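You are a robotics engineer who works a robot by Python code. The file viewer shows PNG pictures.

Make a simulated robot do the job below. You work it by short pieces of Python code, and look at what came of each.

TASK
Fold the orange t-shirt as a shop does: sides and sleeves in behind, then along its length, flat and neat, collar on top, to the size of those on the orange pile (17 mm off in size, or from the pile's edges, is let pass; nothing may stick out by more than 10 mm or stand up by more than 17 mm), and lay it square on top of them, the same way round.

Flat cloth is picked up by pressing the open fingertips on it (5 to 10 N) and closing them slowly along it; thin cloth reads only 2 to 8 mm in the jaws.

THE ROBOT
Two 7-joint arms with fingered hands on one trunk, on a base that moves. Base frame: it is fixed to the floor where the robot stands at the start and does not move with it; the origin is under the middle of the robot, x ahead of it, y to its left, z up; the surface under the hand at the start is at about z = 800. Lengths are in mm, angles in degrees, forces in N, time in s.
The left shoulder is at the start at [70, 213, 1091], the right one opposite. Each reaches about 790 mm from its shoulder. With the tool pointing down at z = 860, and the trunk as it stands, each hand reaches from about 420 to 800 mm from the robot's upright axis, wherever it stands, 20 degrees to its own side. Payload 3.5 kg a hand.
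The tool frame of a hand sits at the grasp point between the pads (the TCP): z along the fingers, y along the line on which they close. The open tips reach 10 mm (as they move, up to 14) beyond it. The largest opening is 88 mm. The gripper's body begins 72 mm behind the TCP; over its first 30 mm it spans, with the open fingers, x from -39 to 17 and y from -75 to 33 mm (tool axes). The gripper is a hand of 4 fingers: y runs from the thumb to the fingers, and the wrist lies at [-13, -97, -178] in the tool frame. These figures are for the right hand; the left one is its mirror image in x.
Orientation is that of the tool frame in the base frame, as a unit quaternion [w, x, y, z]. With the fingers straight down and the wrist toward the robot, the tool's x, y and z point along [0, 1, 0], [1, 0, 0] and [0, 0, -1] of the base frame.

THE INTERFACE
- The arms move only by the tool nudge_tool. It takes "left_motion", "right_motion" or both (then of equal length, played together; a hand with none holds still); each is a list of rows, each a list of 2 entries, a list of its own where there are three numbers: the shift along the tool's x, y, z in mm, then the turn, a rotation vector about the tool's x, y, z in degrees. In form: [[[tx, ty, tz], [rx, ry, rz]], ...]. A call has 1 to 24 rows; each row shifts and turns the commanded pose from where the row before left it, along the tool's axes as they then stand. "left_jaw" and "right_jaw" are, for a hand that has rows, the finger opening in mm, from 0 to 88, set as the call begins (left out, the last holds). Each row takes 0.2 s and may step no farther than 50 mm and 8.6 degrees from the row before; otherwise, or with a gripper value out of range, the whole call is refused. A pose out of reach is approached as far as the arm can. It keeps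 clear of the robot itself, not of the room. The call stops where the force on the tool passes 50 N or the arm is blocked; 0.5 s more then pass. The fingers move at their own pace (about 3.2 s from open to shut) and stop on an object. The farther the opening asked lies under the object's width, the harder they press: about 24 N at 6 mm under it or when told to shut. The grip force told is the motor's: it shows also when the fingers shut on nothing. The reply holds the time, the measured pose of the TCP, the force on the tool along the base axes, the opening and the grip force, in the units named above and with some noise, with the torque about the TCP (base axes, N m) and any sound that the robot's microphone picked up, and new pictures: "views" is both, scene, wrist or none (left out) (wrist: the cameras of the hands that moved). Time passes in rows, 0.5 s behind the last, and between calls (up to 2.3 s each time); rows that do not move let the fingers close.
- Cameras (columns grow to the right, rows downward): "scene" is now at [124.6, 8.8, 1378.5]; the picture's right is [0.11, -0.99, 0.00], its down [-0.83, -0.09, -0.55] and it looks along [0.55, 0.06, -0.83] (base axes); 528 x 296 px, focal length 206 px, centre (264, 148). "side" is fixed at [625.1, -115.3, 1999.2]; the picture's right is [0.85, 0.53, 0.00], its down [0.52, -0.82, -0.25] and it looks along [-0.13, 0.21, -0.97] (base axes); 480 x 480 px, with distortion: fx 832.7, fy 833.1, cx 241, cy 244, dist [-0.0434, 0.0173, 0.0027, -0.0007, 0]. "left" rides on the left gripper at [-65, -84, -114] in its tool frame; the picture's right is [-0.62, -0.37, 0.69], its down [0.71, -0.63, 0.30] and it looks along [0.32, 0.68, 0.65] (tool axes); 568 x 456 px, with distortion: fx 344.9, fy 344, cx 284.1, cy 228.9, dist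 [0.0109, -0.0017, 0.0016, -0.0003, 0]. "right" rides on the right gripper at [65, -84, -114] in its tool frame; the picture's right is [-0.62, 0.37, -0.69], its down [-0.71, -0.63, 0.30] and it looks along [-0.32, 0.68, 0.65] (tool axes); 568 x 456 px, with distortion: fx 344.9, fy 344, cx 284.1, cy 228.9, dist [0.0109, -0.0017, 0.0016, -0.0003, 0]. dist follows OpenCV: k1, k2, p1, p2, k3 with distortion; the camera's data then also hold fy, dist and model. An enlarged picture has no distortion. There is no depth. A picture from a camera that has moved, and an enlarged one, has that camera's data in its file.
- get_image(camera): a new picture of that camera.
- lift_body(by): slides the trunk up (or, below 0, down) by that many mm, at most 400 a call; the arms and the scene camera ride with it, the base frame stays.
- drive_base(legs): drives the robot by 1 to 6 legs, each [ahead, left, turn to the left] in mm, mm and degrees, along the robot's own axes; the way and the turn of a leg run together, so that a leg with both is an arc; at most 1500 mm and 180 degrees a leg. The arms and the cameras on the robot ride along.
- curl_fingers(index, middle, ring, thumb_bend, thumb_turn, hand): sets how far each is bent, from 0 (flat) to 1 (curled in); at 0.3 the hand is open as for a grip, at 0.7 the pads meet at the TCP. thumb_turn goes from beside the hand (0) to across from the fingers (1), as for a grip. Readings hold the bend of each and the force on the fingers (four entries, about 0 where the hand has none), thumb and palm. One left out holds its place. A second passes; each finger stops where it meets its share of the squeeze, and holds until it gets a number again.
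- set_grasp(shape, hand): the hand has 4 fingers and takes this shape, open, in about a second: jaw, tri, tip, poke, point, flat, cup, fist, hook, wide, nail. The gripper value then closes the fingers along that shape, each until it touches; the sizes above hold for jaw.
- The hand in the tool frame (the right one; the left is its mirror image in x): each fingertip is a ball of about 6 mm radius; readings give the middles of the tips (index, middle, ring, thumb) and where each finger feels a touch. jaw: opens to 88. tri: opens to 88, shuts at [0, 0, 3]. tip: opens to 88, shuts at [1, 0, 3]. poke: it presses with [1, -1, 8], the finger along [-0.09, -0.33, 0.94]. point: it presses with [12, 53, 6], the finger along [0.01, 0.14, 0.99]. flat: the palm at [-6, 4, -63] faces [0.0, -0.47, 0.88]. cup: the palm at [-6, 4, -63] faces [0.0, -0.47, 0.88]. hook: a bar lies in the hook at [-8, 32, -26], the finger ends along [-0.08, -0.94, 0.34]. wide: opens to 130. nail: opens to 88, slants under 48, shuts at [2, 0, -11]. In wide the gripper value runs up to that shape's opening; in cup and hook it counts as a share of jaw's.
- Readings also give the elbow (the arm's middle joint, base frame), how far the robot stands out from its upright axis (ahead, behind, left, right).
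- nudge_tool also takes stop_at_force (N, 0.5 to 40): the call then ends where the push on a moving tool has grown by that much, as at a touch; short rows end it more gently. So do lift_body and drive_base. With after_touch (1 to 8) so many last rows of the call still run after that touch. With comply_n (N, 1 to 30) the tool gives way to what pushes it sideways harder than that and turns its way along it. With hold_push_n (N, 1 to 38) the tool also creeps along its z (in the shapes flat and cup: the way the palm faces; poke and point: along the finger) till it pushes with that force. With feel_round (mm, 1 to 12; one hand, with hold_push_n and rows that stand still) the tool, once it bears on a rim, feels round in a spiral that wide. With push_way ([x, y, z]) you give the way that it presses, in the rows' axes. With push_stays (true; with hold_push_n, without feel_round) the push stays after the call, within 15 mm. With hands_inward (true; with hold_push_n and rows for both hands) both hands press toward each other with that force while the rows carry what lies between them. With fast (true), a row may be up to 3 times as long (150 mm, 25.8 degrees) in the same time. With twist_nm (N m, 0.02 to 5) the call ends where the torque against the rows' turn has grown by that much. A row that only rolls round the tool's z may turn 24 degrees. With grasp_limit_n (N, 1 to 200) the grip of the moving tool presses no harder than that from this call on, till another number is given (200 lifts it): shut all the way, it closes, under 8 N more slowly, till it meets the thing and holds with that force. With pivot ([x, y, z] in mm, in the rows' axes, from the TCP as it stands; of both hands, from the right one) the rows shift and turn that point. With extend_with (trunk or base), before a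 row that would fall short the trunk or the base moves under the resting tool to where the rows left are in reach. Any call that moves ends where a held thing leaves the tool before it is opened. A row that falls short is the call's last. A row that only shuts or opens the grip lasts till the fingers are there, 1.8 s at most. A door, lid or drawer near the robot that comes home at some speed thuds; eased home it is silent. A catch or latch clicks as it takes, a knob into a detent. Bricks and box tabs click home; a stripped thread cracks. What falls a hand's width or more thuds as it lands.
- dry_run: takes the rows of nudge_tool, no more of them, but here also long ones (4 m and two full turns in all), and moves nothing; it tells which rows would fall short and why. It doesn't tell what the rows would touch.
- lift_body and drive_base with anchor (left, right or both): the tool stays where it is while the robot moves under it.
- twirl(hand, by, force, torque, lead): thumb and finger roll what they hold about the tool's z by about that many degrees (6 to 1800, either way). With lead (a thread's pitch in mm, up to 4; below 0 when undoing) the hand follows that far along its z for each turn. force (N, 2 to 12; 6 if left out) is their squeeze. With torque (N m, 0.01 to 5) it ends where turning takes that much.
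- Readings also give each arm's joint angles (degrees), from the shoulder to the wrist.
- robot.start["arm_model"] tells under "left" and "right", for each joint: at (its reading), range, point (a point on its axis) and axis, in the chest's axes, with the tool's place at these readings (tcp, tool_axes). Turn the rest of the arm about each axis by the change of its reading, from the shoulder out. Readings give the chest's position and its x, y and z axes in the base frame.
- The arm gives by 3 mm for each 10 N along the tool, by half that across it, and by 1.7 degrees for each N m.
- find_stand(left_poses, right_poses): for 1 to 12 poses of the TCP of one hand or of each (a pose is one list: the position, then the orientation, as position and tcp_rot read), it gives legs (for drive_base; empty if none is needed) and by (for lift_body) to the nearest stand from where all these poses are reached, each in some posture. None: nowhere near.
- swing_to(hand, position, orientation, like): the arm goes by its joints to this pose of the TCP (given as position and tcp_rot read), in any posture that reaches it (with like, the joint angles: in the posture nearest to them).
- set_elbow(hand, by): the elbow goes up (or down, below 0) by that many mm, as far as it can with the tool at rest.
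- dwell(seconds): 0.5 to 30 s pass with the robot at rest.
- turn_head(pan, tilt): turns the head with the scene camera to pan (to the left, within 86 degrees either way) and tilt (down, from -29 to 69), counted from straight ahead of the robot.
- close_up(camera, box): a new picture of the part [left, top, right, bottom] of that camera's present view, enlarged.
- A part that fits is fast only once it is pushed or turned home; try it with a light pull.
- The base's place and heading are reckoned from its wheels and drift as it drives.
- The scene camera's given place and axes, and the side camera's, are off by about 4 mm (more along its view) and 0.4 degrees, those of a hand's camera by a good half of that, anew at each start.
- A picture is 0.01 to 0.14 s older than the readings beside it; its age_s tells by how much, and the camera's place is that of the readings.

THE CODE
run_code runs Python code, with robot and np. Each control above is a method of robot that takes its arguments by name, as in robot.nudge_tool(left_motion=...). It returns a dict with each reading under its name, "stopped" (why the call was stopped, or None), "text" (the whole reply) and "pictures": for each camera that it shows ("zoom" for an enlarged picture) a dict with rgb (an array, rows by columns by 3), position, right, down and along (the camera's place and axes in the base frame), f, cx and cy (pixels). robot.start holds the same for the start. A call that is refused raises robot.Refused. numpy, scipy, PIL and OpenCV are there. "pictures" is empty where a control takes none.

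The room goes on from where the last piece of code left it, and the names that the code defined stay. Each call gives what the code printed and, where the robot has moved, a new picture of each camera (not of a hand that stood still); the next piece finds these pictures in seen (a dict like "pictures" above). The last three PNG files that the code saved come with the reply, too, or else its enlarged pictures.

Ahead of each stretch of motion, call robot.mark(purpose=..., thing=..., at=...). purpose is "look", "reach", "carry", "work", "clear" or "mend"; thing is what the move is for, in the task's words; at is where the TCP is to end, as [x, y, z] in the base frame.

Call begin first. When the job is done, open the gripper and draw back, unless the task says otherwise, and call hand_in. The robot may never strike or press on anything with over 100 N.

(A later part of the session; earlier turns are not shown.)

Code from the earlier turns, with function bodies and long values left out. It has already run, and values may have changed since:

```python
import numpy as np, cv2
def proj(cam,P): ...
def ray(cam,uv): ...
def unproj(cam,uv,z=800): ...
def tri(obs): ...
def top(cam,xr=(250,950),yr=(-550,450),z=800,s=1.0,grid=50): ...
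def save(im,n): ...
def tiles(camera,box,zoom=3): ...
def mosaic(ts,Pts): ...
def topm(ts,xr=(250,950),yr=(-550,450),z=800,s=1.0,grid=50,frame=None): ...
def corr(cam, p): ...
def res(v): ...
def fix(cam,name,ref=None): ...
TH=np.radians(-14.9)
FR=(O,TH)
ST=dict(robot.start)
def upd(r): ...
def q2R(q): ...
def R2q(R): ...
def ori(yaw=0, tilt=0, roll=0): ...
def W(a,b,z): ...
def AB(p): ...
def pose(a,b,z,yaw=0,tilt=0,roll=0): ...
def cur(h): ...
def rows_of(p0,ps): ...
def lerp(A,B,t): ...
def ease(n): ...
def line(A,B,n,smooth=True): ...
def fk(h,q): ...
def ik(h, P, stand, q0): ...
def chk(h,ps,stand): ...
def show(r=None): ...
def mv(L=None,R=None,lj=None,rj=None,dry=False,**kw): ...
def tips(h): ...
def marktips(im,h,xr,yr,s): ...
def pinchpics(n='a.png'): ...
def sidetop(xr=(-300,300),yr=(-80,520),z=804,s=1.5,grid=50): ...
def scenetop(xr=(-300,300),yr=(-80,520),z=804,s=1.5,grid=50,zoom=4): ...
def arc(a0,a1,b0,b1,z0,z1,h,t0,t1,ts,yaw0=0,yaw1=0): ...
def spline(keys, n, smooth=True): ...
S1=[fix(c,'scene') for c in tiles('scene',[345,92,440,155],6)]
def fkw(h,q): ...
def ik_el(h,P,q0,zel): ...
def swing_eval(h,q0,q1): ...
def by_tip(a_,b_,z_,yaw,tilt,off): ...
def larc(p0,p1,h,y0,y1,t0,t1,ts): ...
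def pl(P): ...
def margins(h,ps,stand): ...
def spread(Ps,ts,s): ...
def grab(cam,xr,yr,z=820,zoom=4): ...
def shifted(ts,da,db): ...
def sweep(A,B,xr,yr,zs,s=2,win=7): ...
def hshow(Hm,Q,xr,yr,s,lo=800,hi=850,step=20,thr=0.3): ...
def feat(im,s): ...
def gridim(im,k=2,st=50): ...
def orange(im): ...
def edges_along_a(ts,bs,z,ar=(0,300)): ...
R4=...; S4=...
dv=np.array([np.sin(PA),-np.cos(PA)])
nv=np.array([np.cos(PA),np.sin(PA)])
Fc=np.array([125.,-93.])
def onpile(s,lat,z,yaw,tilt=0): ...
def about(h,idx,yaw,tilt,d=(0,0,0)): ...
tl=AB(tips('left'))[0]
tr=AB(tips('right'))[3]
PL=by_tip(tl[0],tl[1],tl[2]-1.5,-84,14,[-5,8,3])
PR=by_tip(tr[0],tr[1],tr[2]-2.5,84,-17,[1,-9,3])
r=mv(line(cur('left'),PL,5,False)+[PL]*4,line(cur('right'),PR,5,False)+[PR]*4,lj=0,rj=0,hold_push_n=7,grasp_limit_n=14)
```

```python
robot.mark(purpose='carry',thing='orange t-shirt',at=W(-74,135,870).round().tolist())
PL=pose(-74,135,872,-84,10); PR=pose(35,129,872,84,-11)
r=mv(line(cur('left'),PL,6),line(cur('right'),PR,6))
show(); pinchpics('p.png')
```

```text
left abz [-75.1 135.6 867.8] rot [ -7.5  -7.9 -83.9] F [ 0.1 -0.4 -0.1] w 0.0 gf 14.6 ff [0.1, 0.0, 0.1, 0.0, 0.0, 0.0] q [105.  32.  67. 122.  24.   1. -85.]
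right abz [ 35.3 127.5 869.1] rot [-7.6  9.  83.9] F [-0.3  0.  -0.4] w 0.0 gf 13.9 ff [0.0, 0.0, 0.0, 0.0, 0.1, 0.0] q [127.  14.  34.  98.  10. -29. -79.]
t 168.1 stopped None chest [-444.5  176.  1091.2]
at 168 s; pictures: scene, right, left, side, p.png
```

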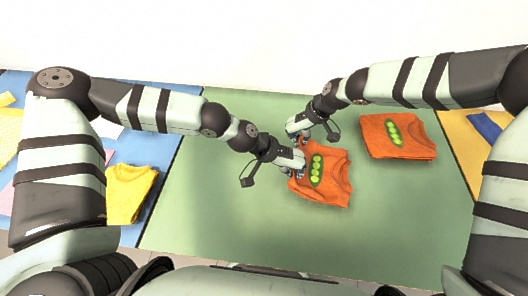

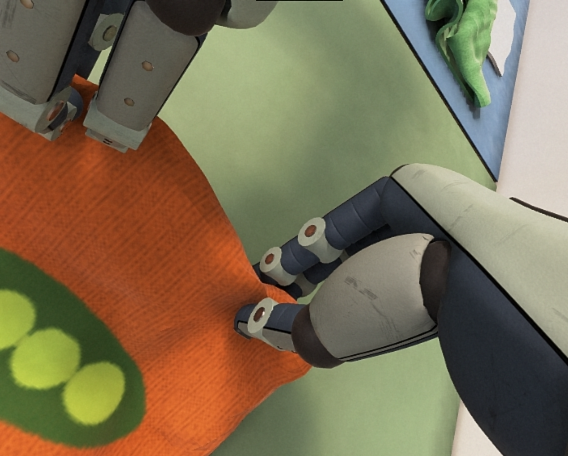

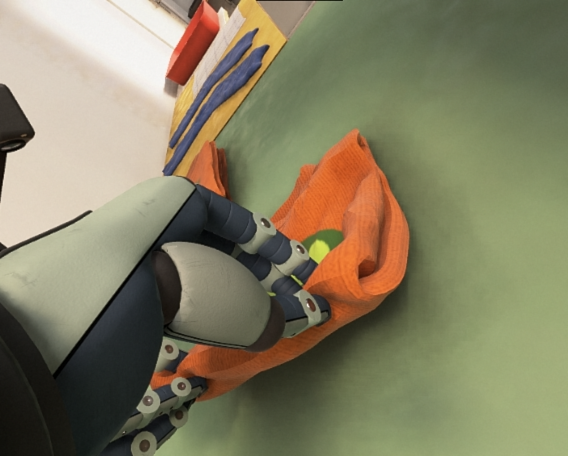

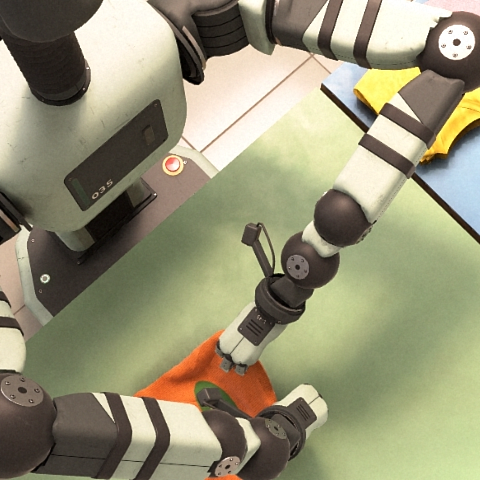

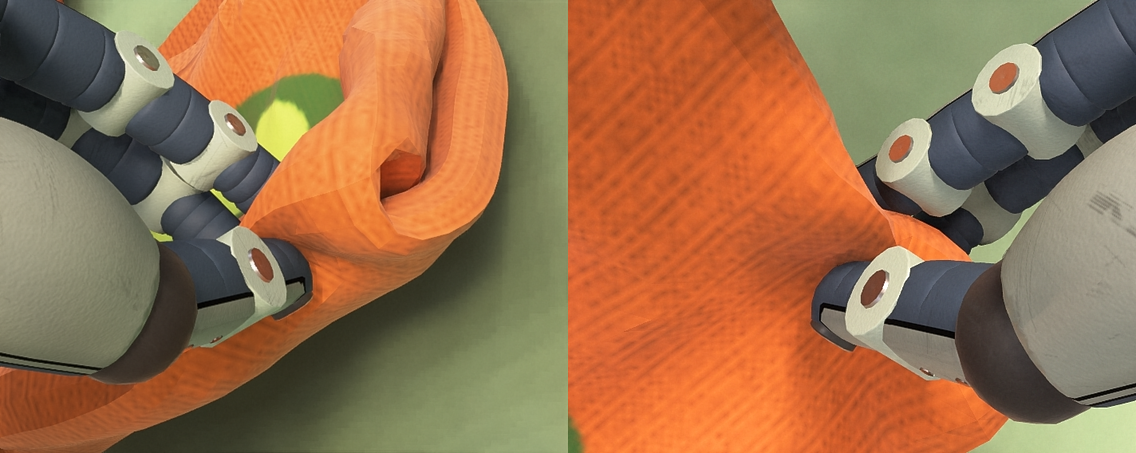

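```python
z=robot.close_up(camera='scene',box=[260,110,380,220])['pictures']['zoom']['rgb']; save(z,'z.png')
keysL=[cur('left'),pose(-74,85,950,-84,4),pose(-74,40,1020,-84,0),pose(-70,20,1065,-84,0)]
keysR=[cur('right'),pose(36,81,950,84,-4),pose(36,38,1020,84,0),pose(40,18,1065,84,0)]
L=spline(keysL,14); R=spline(keysR,14)
print(mv(L,R,dry=True)['text'])
```

```text
every row is in reach
left fingertips at the last pose, as now bent (base frame): [[512.0, -121.0, 1061.0], [526.0, -123.0, 1062.0], [541.0, -120.0, 1065.0], [521.0, -108.0, 1062.0]]
right fingertips at the last pose, as now bent (base frame): [[617.0, -142.0, 1062.0], [632.0, -145.0, 1061.0], [646.0, -153.0, 1064.0], [619.0, -158.0, 1062.0]]
at 168 s; pictures: scene, side, z.png
```

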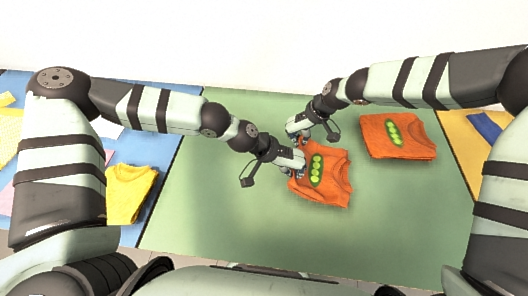

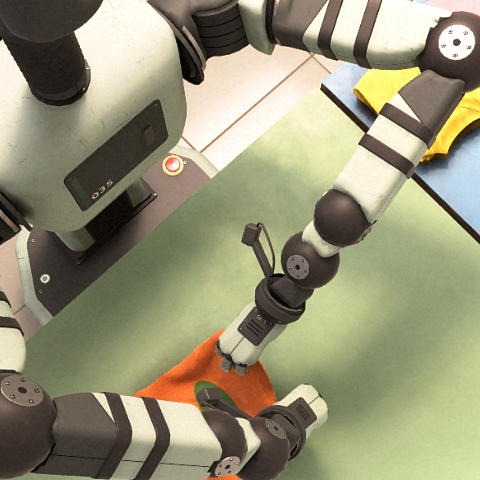

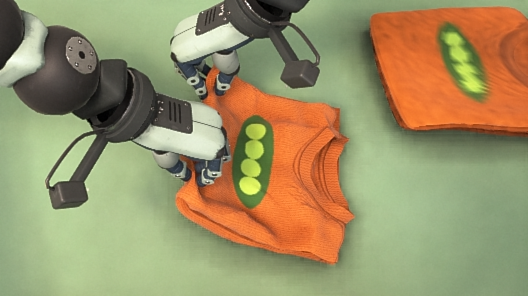

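```python
robot.mark(purpose='carry',thing='orange t-shirt',at=W(-70,20,1065).round().tolist())
keysL=[cur('left'),pose(-75,90,950,-84,4),pose(-75,42,1020,-84,0),pose(-72,20,1068,-84,0)]
keysR=[cur('right'),pose(36,85,951,84,-4),pose(36,40,1022,84,0),pose(39,19,1070,84,0)]
L=spline(keysL,14); R=spline(keysR,14)
r=mv(L+[L[-1]]*2,R+[R[-1]]*2)
show(); 
z=robot.close_up(camera='scene',box=[260,40,460,220])['pictures']['zoom']['rgb']; save(z,'z.png')
```

```text
left abz [ -73.7   19.5 1068.4] rot [  0.3  -0.1 -84.2] F [ 0.3 -0.2  0. ] w 0.0 gf 13.7 ff [0.0, 0.1, 0.0, 0.1, 0.1, 0.1] q [131.   5.  84.  93.  42. -29. -61.]
right abz [  37.    20.6 1070. ] rot [-0.4 -0.1 83.7] F [-0.6  0.3 -0.7] w 0.0 gf 14.2 ff [0.0, 0.0, 0.0, 0.0, 0.0, 0.0] q [152.  33.  30.  94.  12. -58. -83.]
t 172.6 stopped None chest [-445.   174.8 1091.2]
at 173 s; pictures: scene, right, left, side, z.png
```

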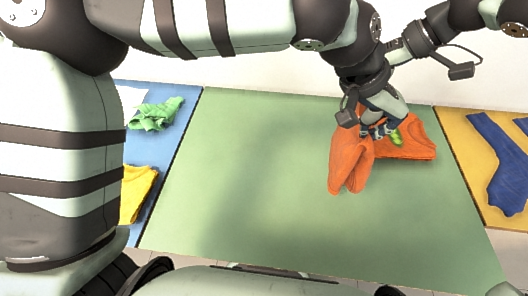

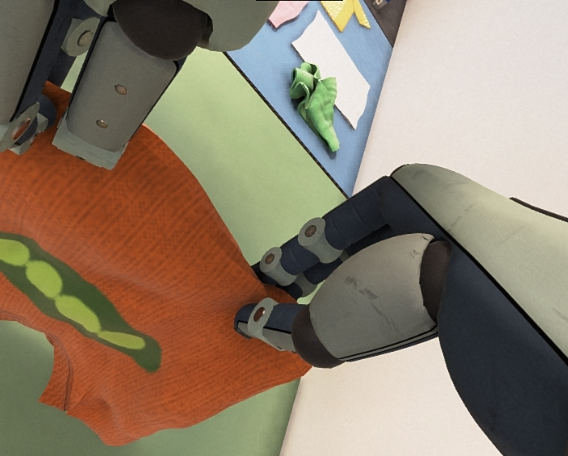

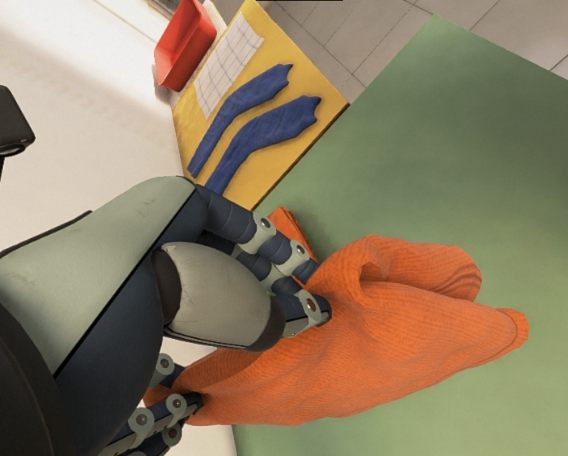

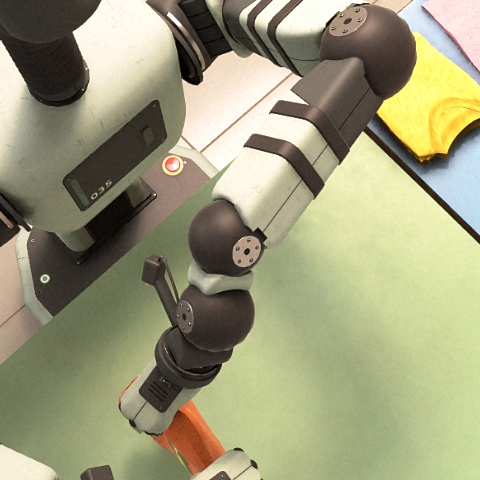

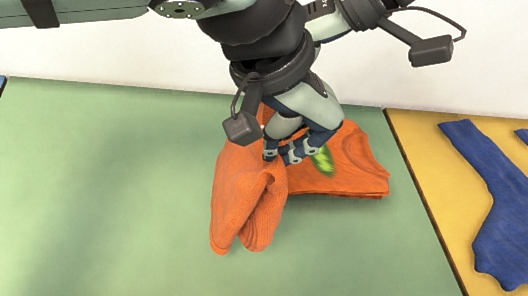

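```python
cS=fix(robot.close_up(camera='scene',box=[310,110,400,205])['pictures']['zoom'],'scene')
cL=fix(robot.close_up(camera='left',box=[320,200,560,400])['pictures']['zoom'],'left')
cR=fix(robot.close_up(camera='right',box=[0,200,320,456])['pictures']['zoom'],'right')
save(gridim(cS['rgb']),'a.png'); save(gridim(cL['rgb']),'b.png'); save(gridim(cR['rgb']),'c.png')
```

```text
at 174 s; pictures: a.png, b.png, c.png
```

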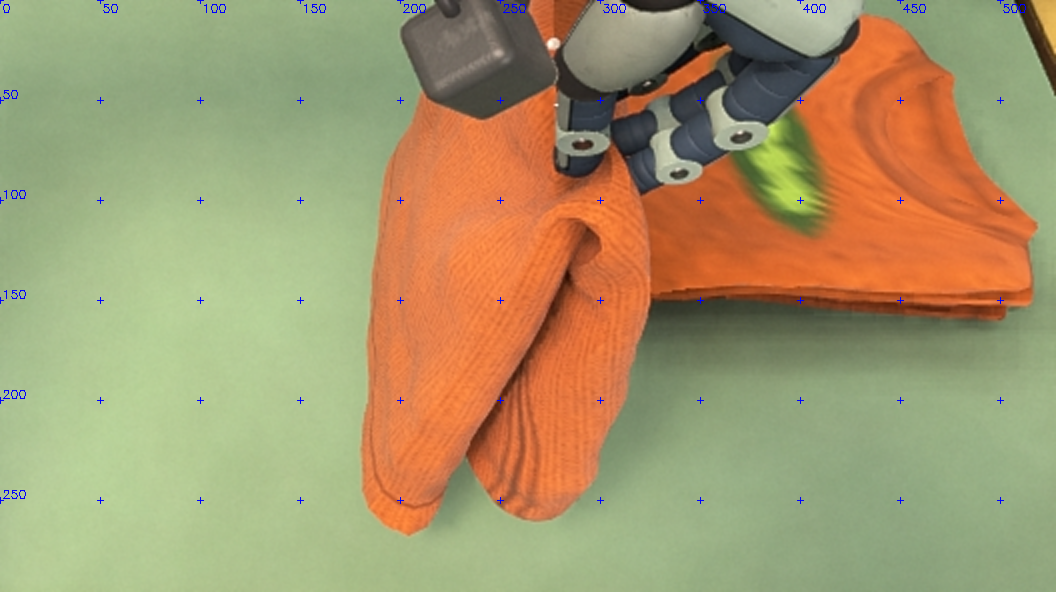

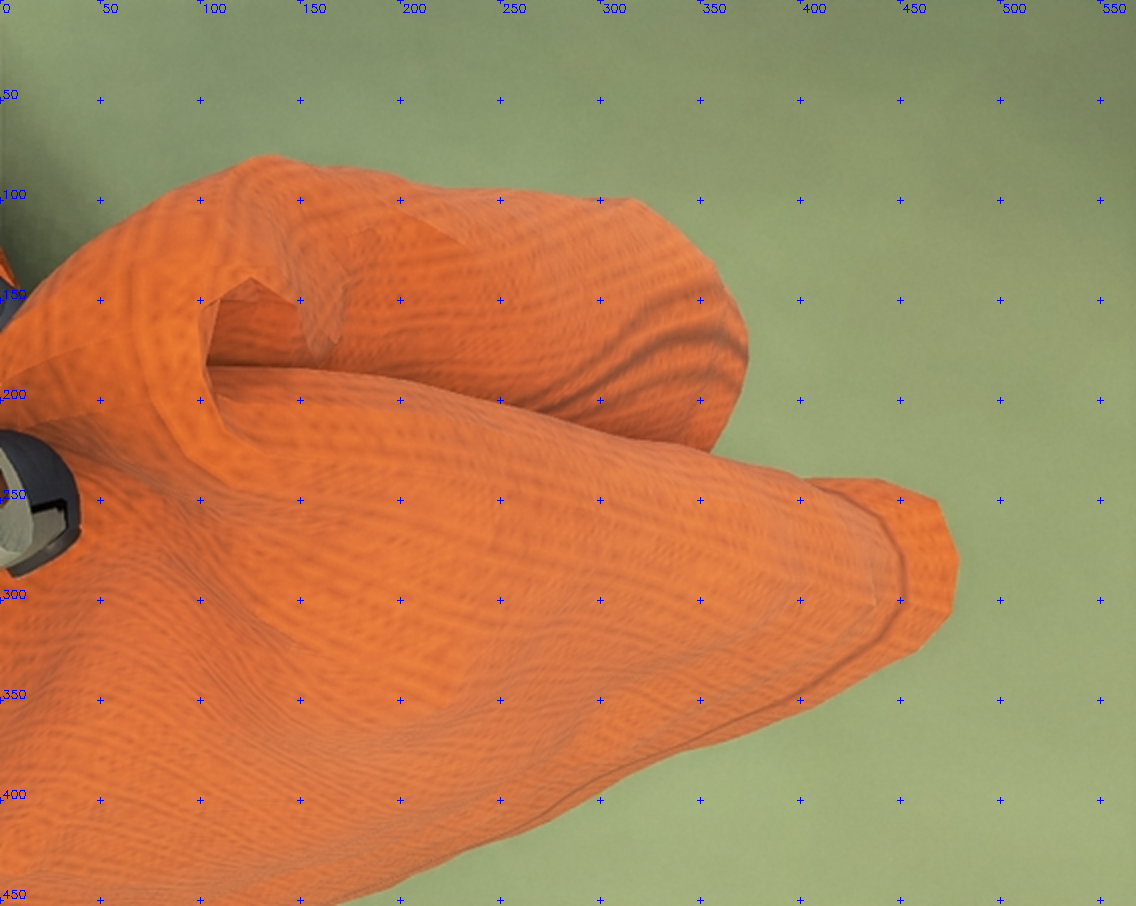

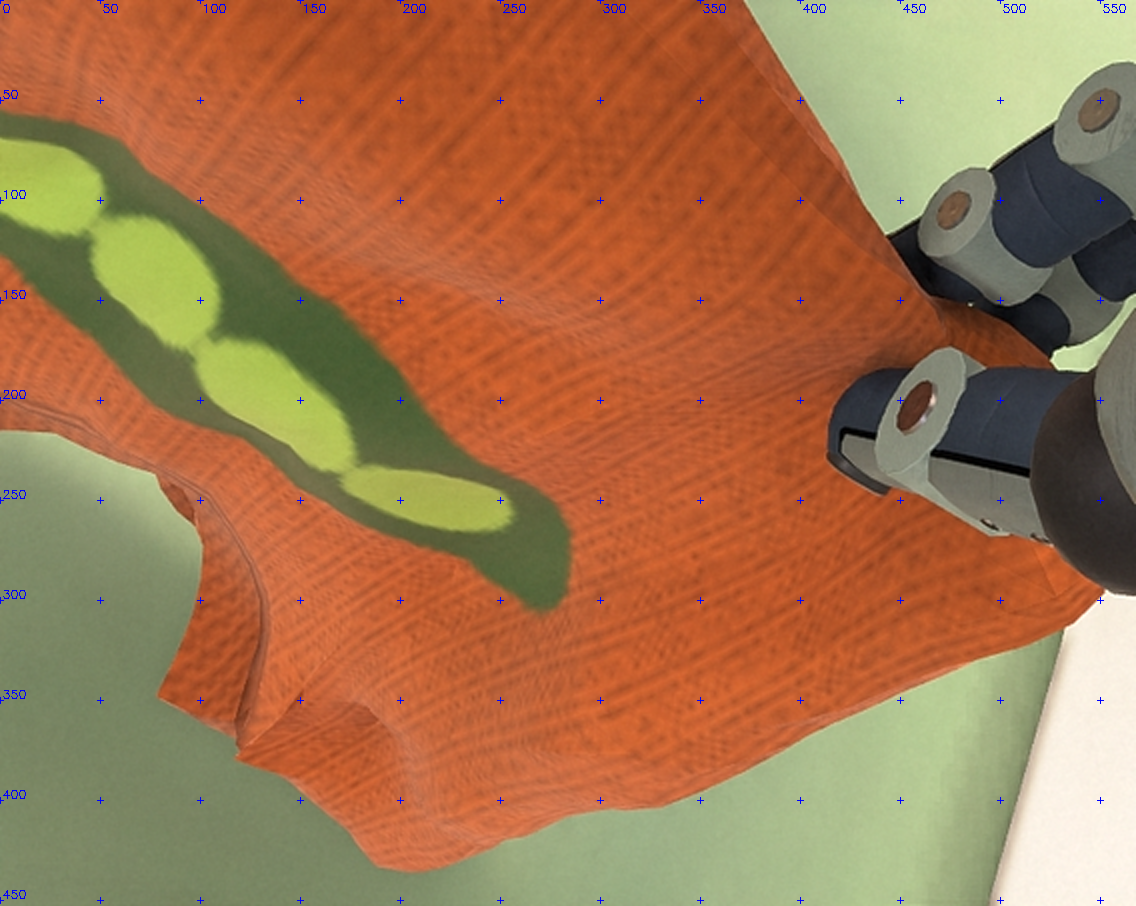

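```python
for nm,s_,l_ in (('hem',(204,266),(479,280)),('shoulder',(267,260),(373,172)),('foldcorner',(283,105),(105,200))):
    P,e=tri([(cS,s_),(cL,l_)]); print(nm,AB(P).round(1),e)
# rays of right cam
for nm,uv in (('collar tip far',(119,378)),('back collar',(79,347)),('far shoulder',(205,435)),('print end',(270,305))):
    d=ray(cR,uv)[0]
    print(nm,[AB(cR['position']+d*(z-cR['position'][2])/d[2]).round(0).tolist() for z in (850,870,890,960)])
print(AB(cR['position']),AB(cL['position']),AB(cS['position']))
print(ST.keys())
```

```text
hem [-118.3   29.1  866.7] [array([-3.5, -1.3]), array([-3.9, -8.7])]
shoulder [-116.6  -13.2  888.1] [array([-5.2, -0.7]), array([-6.3, -9.7])]
foldcorner [-101.9   38.8 1077.1] [array([ 2.3, -0.8]), array([6. , 5.2])]
collar tip far [[53.0, -33.0, 850.0], [48.0, -34.0, 870.0], [42.0, -36.0, 890.0], [23.0, -40.0, 960.0]]
back collar [[32.0, -29.0, 850.0], [28.0, -31.0, 870.0], [24.0, -32.0, 890.0], [9.0, -37.0, 960.0]]
far shoulder [[101.0, -38.0, 850.0], [92.0, -39.0, 870.0], [84.0, -40.0, 890.0], [55.0, -43.0, 960.0]]
print end [[97.0, 21.0, 850.0], [89.0, 16.0, 870.0], [81.0, 12.0, 890.0], [53.0, -4.0, 960.0]]
[ -35.66  -53.02 1179.23] [-147.68   96.42 1186.82] [-327.23  183.99 1380.  ]
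dict_keys(['stopped', 'text', 'time', 'left_position', 'left_tcp_rot', 'left_contact_force', 'left_ft_torque', 'left_gripper_width', 'left_gripper_force', 'left_shape', 'left_bend', 'left_finger forces', 'left_fingertips', 'left_joint angles', 'left_elbow', 'right_position', 'right_tcp_rot', 'right_contact_force', 'right_ft_torque', 'right_gripper_width', 'right_gripper_force', 'right_shape', 'right_bend', 'right_finger forces', 'right_fingertips', 'right_joint angles', 'right_elbow', 'trunk travel left (down, up)', 'robot x, y, heading', 'stands out', 'chest position', 'chest axes', 'head pan, tilt', 'pictures', 'arm_model', "left joints allow a turn about the tool's z of", "right joints allow a turn about the tool's z of", 'left_mean force', 'right_mean force', 'taken', 'left_touch', 'right_touch'])
at 174 s; pictures: none, as the robot has not moved
```

```python
print(Fc,dv,nv)
path=[(215,1060),(215,1030),(170,1012),(110,960),(60,895),(25,850),(25,840)]
for st in [(-408,-175,5,1091),(-408,-175,5,1120),(-408,-150,5,1091),(-408,-200,5,1091),(-408,-175,0,1091)]:
    L=[onpile(s,-57,z,-84,0 if z>900 else 10) for s,z in path]; R=[onpile(s,54,z,84,0 if z>900 else -10) for s,z in path]
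    print(st); print(' L',margins('left',L,st)); print(' R',margins('right',R,st))
print(ST['robot x, y, heading'],ST['stands out'],ST['head pan, tilt'],ST['trunk travel left (down, up)'])
```

```text
[125. -93.] [ 0.11 -0.99] [0.99 0.11]
(-408, -175, 5, 1091)
 L ['0/j2:-10/el58', '0/j2:-9/el62', '0/j2:1/el74', '0/j2:12/el87', '0/j2:27/el98', '0/j2:31/el99', '0/j2:31/el98']
 R ['0/j2:20/el50', '0/j2:22/el54', '0/j2:19/el58', '0/j2:14/el61', '0/j2:1/el55', '0/j2:-4/el49', '0/j2:-5/el49']
(-408, -175, 5, 1120)
 L ['0/j2:-9/el61', '0/j2:-8/el64', '0/j2:1/el76', '0/j2:12/el88', '0/j2:26/el97', '0/j2:30/el97', '0/j2:30/el96']
 R ['0/j2:21/el53', '0/j2:22/el56', '0/j2:19/el60', '0/j2:14/el62', '0/j2:0/el54', '0/j2:-5/el47', '0/j2:-5/el46']
(-408, -150, 5, 1091)
 L ['0/j2:-15/el52', '0/j2:-14/el56', '0/j2:-4/el70', '0/j2:7/el84', '0/j2:22/el97', '0/j2:27/el98', '0/j2:27/el97']
 R ['0/j2:22/el49', '0/j2:24/el53', '0/j2:21/el58', '0/j2:17/el63', '0/j2:4/el59', '0/j2:-1/el54', '0/j2:-1/el54']
(-408, -200, 5, 1091)
 L ['0/j2:-5/el63', '0/j2:-4/el67', '0/j2:5/el77', '0/j2:16/el89', '0/j2:31/el99', '0/j2:35/el99', '0/j2:35/el99']
 R ['0/j2:18/el50', '0/j2:19/el54', '0/j2:16/el57', '0/j2:11/el59', '0/j2:-3/el50', '0/j2:-9/el43', '0/j2:-9/el42']
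(-408, -175, 0, 1091)
 L ['0/j2:-2/el65', '0/j2:-1/el69', '0/j2:8/el80', '0/j2:20/el93', '0/j2:35/el103', '0/j2:39/el104', '0/j2:39/el103']
 R ['0/j2:12/el37', '0/j2:14/el43', '0/j2:11/el48', '0/j2:6/el51', '0/j2:-8/el43', '0/j2:-13/el35', '0/j2:-14/el34']
[191.7, 134.6, -14.6] [530.0, 260.0, 270.0, 440.0] [6.4, 56.4] [-654.0, 186.0]
at 174 s; pictures: none, as the robot has not moved
```

```python
x,y,hd=ST['robot x, y, heading']; ab=AB(np.array([x,y,0]))[:2]; print(ab, hd-np.degrees(TH))
ch=AB(ST['chest position'])[:2]
tgt=np.array([-410,-178.]); yaw0=hd-np.degrees(TH); yaw1=5.0
rot=lambda d:np.array([[np.cos(np.radians(d)),-np.sin(np.radians(d))],[np.sin(np.radians(d)),np.cos(np.radians(d))]])
offc=rot(-yaw0)@(ch-ab); tb=tgt-rot(yaw1)@offc
v=rot(-(yaw0+yaw1)/2)@(tb-ab); print(offc,v,yaw1-yaw0)
robot.mark(purpose='carry',thing='orange t-shirt',at=W(-25,-297,1068).round().tolist())
r=upd(robot.drive_base(legs=[[round(float(v[0]),1),round(float(v[1]),1),round(float(yaw1-yaw0),1)]]))
show(); print(ST['robot x, y, heading'])
```

```text
[-450.66  177.38] 0.3000000000000025
[ 5.65 -2.66] [  18.43 -354.46] 4.6999999999999975
left abz [ -28.8 -302.5 1068.3] rot [  0.3  -0.1 -79.5] F [-0.2 -0.4  0. ] w 0.0 gf 14.1 ff [0.1, 0.0, 0.1, 0.0, 0.0, 0.0] q [131.   5.  84.  93.  42. -29. -61.]
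right abz [  81.6 -292.9 1070. ] rot [-0.2 -0.3 88.3] F [-0.4  0.1 -0.2] w 0.0 gf 14.0 ff [0.0, 0.0, 0.1, 0.1, 0.0, 0.1] q [152.  33.  30.  94.  11. -58. -83.]
t 176.8 stopped None chest [-411.2 -178.3 1091.1]
[135.2, -220.1, -9.8]
at 177 s; pictures: scene, right, left, side
```

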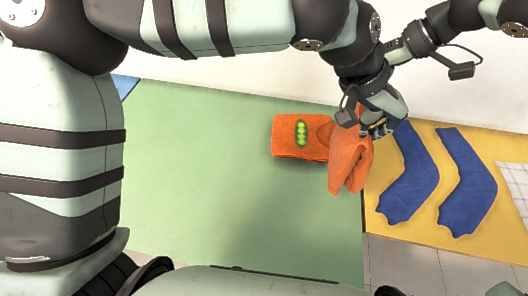

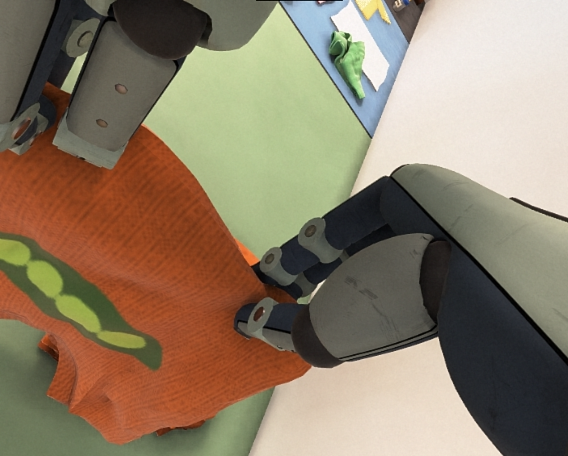

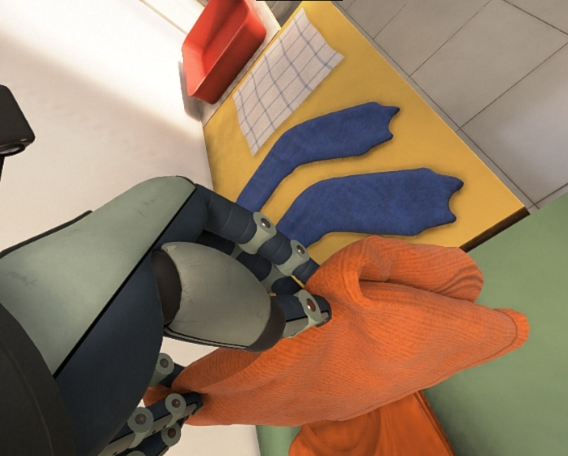

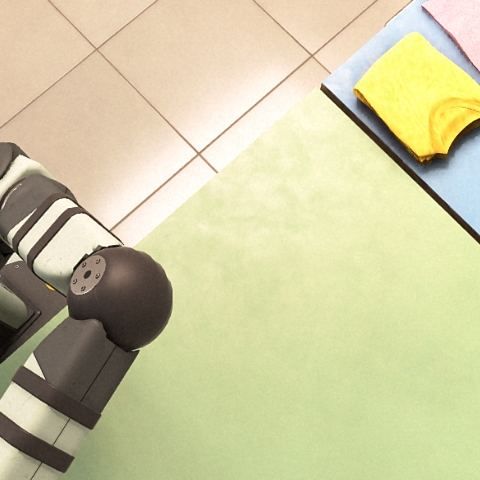

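```python
xp,yp=(0,270),(-350,-50)
S5=grab('scene',xp,yp,825,5)
im1=topm(S5,xp,yp,831,2,20,FR); im2=topm(S4,xp,yp,831,2,20,FR); im3=topm(R4,xp,yp,831,2,20,FR)
save(np.hstack([im1,im2,im3]),'a.png')
z=robot.close_up(camera='scene',box=[260,100,390,200])['pictures']['zoom']['rgb']; save(cv2.resize(z,None,fx=2,fy=2,interpolation=cv2.INTER_CUBIC),'z.png')
def printc(ts,z,xr=xp,yr=yp):
    im=topm(ts,xr,yr,z,2,0,FR).astype(float); m=(im[...,1]>im[...,0]*0.9)&(im[...,2]<im[...,1]*0.62)&(im.sum(-1)>40)
    n,lab,stt,cen=cv2.connectedComponentsWithStats(m.astype(np.uint8))
    out=[]
    for i in range(1,n):
        if 3000<stt[i,4]<20000:
            rr,cc=np.where(lab==i); A=np.stack([xr[1]-rr/2,yr[1]-cc/2],1); c=A.mean(0); w,vv=np.linalg.eigh(np.cov(A.T)); d=vv[:,1]*np.sign(vv[0,1])
            out.append((c.round(1),round(np.degrees(np.arctan2(d[1],d[0])),1),(4*np.sqrt(w)).round(0)))
    return out
for nm,t in (('S5',S5),('S4',S4),('R4',R4),('S1',S1)):
    print(nm,printc(t,831), AB((t[0] if isinstance(t,list) else t)['position']).round())
```

```text
S5 [(array([ 138.3, -193. ]), np.float64(6.5), array([ 42., 117.]))] [-295. -160. 1380.]
S4 [(array([ 139.9, -188.6]), np.float64(5.9), array([ 43., 116.]))] [-326.  185. 1380.]
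R4 [(array([ 138.9, -187.5]), np.float64(6.6), array([ 42., 117.]))] [  86. -178. 1079.]
S1 [(array([ 139.5, -187.5]), np.float64(5.9), array([ 43., 117.]))] [-382.  185. 1379.]
at 180 s; pictures: a.png, z.png
```

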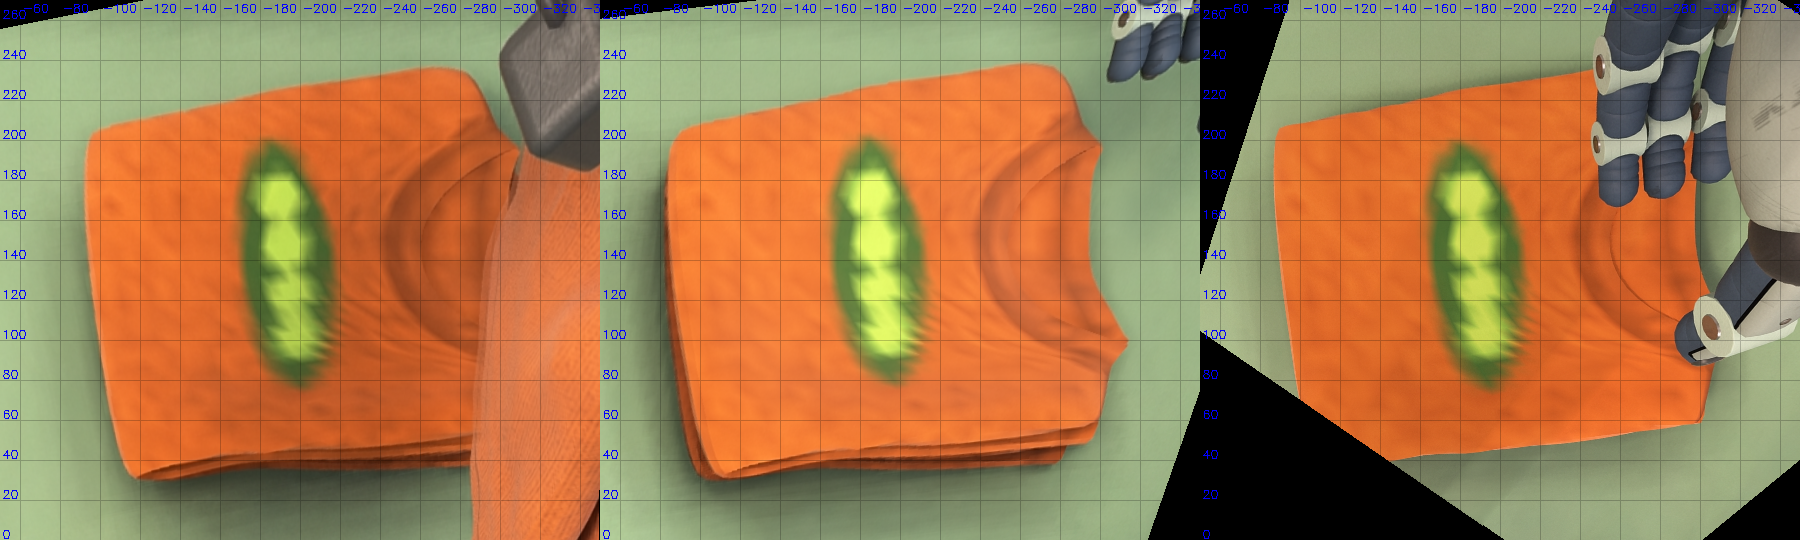

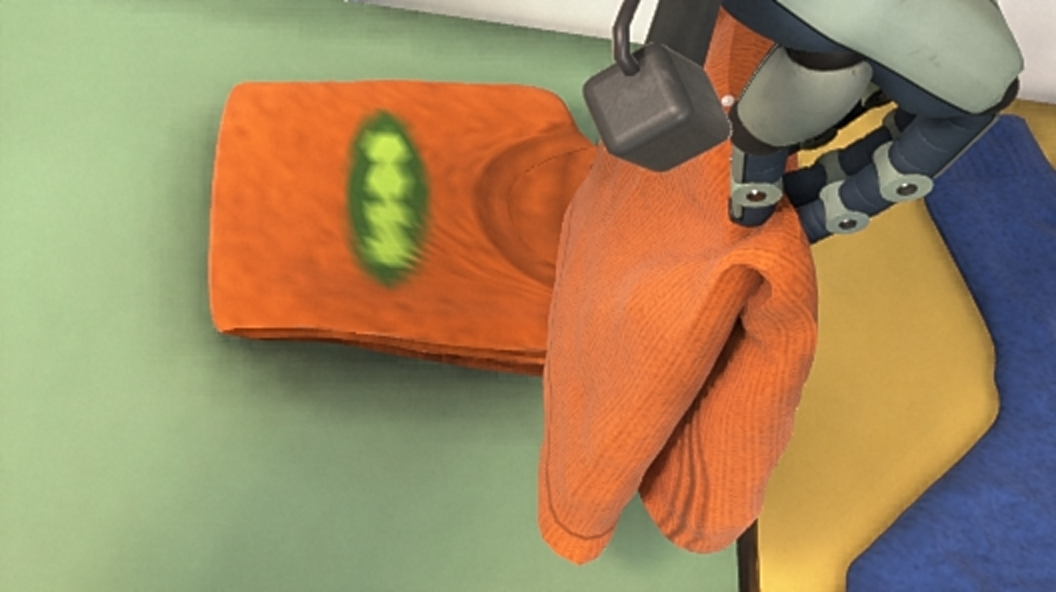

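```python
HD=7.5; Fc=np.array([122.5,-97.]); dv=np.array([np.sin(np.radians(HD)),-np.cos(np.radians(HD))]); nv=np.array([np.cos(np.radians(HD)),np.sin(np.radians(HD))])
def onpile(s,lat,z,yaw,tilt=0):
    p=Fc+s*dv+lat*nv; return pose(p[0],p[1],z,yaw+HD,tilt)
def SL(P):
    q=AB(P); d=q[...,:2]-Fc; return np.stack([d@dv,d@nv,q[...,2]],-1)
PL=onpile(212,-55,1042,-84); PR=onpile(213,56,1040,84)
L=line(cur('left'),PL,10); R=line(cur('right'),PR,10)
print(mv(L,R,dry=True)['text'][:200])
robot.mark(purpose='carry',thing='orange t-shirt',at=PL[0].round().tolist())
r=mv(L+[PL]*2,R+[PR]*2); show(); print(SL(cur('left')[0]),SL(cur('right')[0]))
z=robot.close_up(camera='scene',box=[260,80,390,180])['pictures']['zoom']['rgb']; save(cv2.resize(z,None,fx=2,fy=2,interpolation=cv2.INTER_CUBIC),'z.png')
```

```text
every row is in reach
left fingertips at the last pose, as now bent (base frame): [[588.0, -489.0, 1038.0], [602.0, -488.0, 1039.0], [617.0, -483.0, 1042.0], [595.0, -475.0, 1039.0]]
right fingertips 
left abz [  95.4 -315.2 1042. ] rot [ -0.2  -0.1 -76.8] F [ 0.5 -0.1 -0.3] w 0.0 gf 14.3 ff [0.1, 0.0, 0.0, 0.0, 0.1, 0.1] q [124.  -9.  70.  60.  36. -42. -73.]
right abz [ 206.2 -301.1 1039.7] rot [ 0.   0.  91.6] F [-0.6  0.3 -0.3] w 0.0 gf 14.1 ff [0.0, 0.0, 0.0, 0.0, 0.0, 0.0] q [125.  20.  32.  50.   3. -77. -86.]
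t 182.4 stopped None chest [-410.3 -178.4 1091.1]
[ 212.76  -55.3  1042.  ] [ 213.29   56.3  1039.7 ]
at 183 s; pictures: scene, right, left, side, z.png
```

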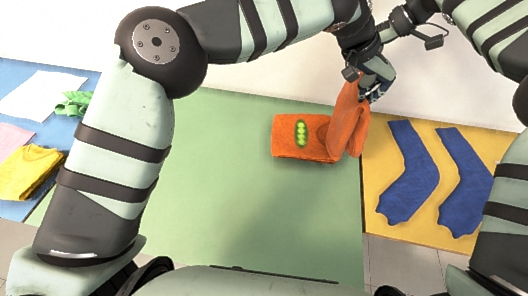

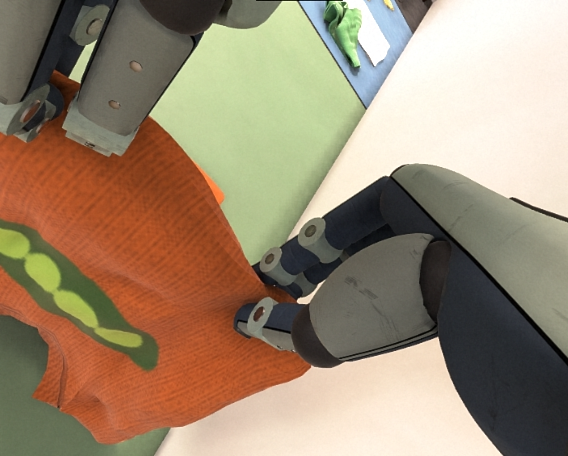

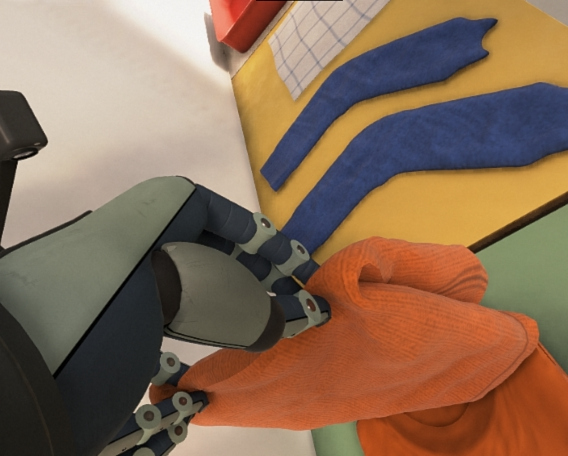

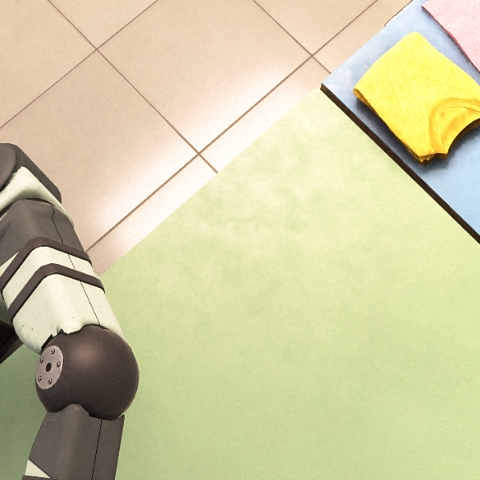

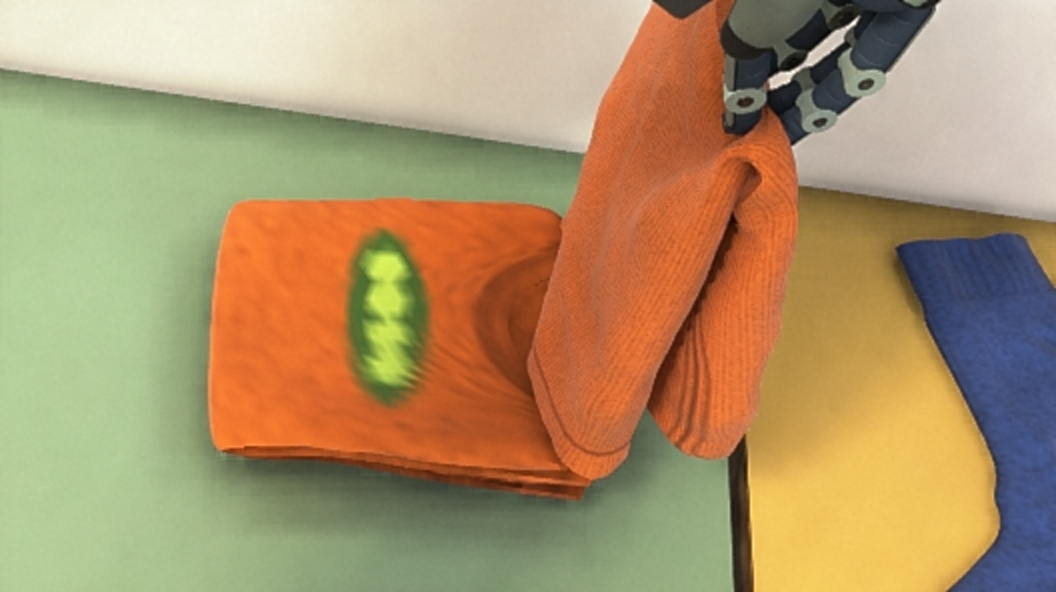

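```python
cS=fix(robot.close_up(camera='scene',box=[300,105,380,170])['pictures']['zoom'],'scene')
cL=fix(robot.close_up(camera='left',box=[300,230,568,456])['pictures']['zoom'],'left')
cR=fix(robot.close_up(camera='right',box=[0,200,320,456])['pictures']['zoom'],'right')
save(gridim(cS['rgb']),'a.png'); save(gridim(cL['rgb']),'b.png')
# curve matching: overlay both on horizontal planes
xr_,yr_=(20,260),(-380,-240)
ims=[]
for z in (830,840,850):
    a_=topm(cS,xr_,yr_,z,2.5,0,FR); b_=topm(cL,xr_,yr_,z,2.5,20,FR)
    ims.append(np.hstack([topm(cS,xr_,yr_,z,2.5,20,FR),b_]))
save(np.hstack(ims[1:2]),'c.png')
```

```text
at 183 s; pictures: a.png, b.png, c.png
```

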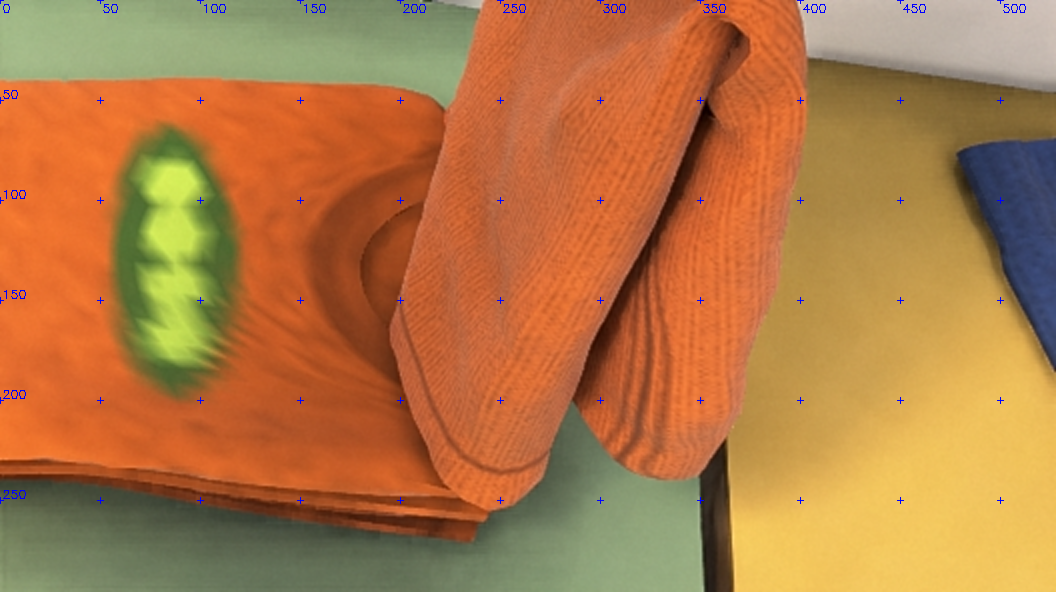

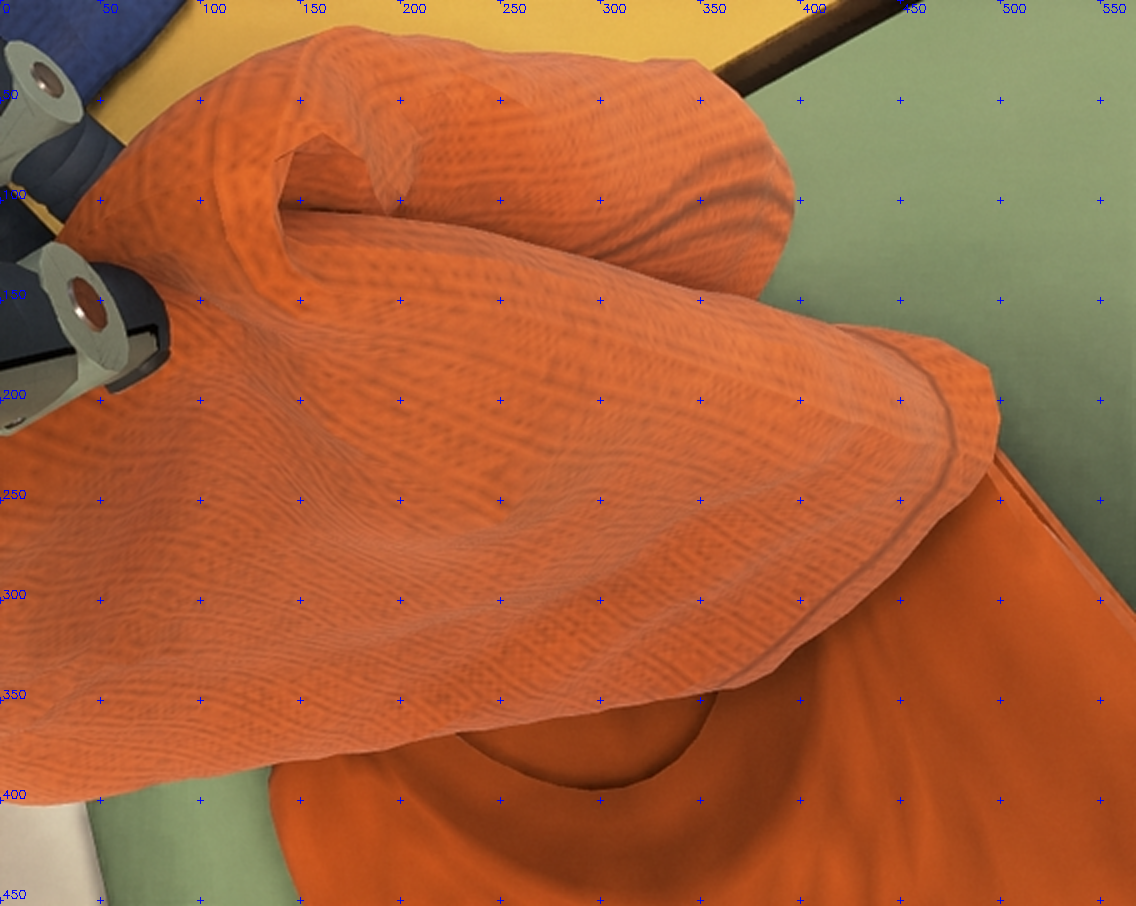

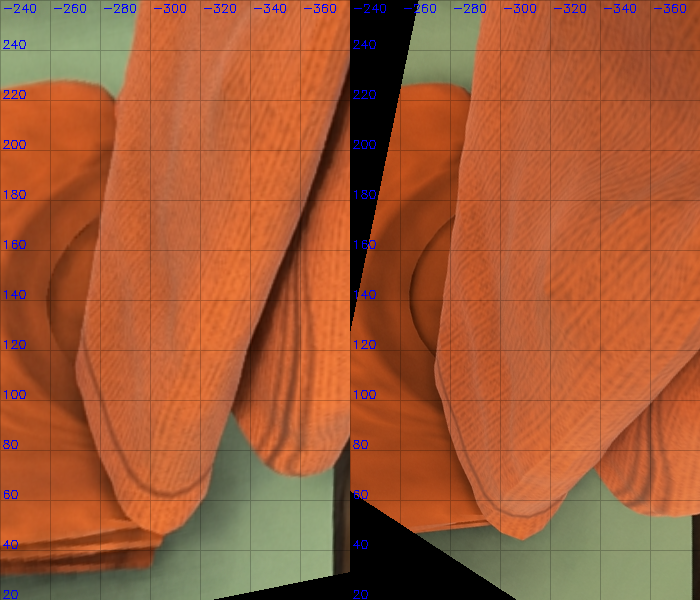

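```python
def LP(keys,dl=0):
    L=[onpile(s,-55+dl,z,-84,t) for s,z,t,ds,dz in keys]; R=[onpile(s+ds,56+dl,z+dz,84,-t) for s,z,t,ds,dz in keys]; return L,R
kL,kR=LP([(238,1036,0,1,-2),(236,1024,0,1,-2),(214,1012,0,2,-2),(170,990,0,3,-2)])
L=spline([cur('left')]+kL,14); R=spline([cur('right')]+kR,14)
print(mv(L,R,dry=True)['text'][:100])
robot.mark(purpose='carry',thing='orange t-shirt onto the orange pile',at=onpile(25,-55,845,-84)[0].round().tolist())
r=mv(L,R); show(); print(SL(cur('left')[0]),SL(cur('right')[0]))
z=robot.close_up(camera='scene',box=[260,90,390,170])['pictures']['zoom']['rgb']; save(cv2.resize(z,None,fx=2,fy=2,interpolation=cv2.INTER_CUBIC),'z.png')
```

```text
every row is in reach
left fingertips at the last pose, as now bent (base frame): [[594.0, -446.0, 9
left abz [  90.2 -272.7  989.8] rot [  0.    0.4 -76.2] F [ 0.2 -0.3 -0.3] w 0.0 gf 13.9 ff [0.1, 0.1, 0.0, 0.0, 0.0, 0.1] q [120.   1.  70.  74.  36. -32. -76.]
right abz [ 200.7 -261.3  988.2] rot [ 0.   0.  91.6] F [-0.3 -0.1 -0.2] w 0.0 gf 13.9 ff [0.0, 0.0, 0.0, 0.1, 0.0, 0.1] q [122.  19.  33.  58.   1. -67. -85.]
t 186.6 stopped None chest [-410.1 -178.2 1091.9]
[169.95 -54.91 989.8 ] [173.08  56.12 988.2 ]
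at 187 s; pictures: scene, right, left, side, z.png
```

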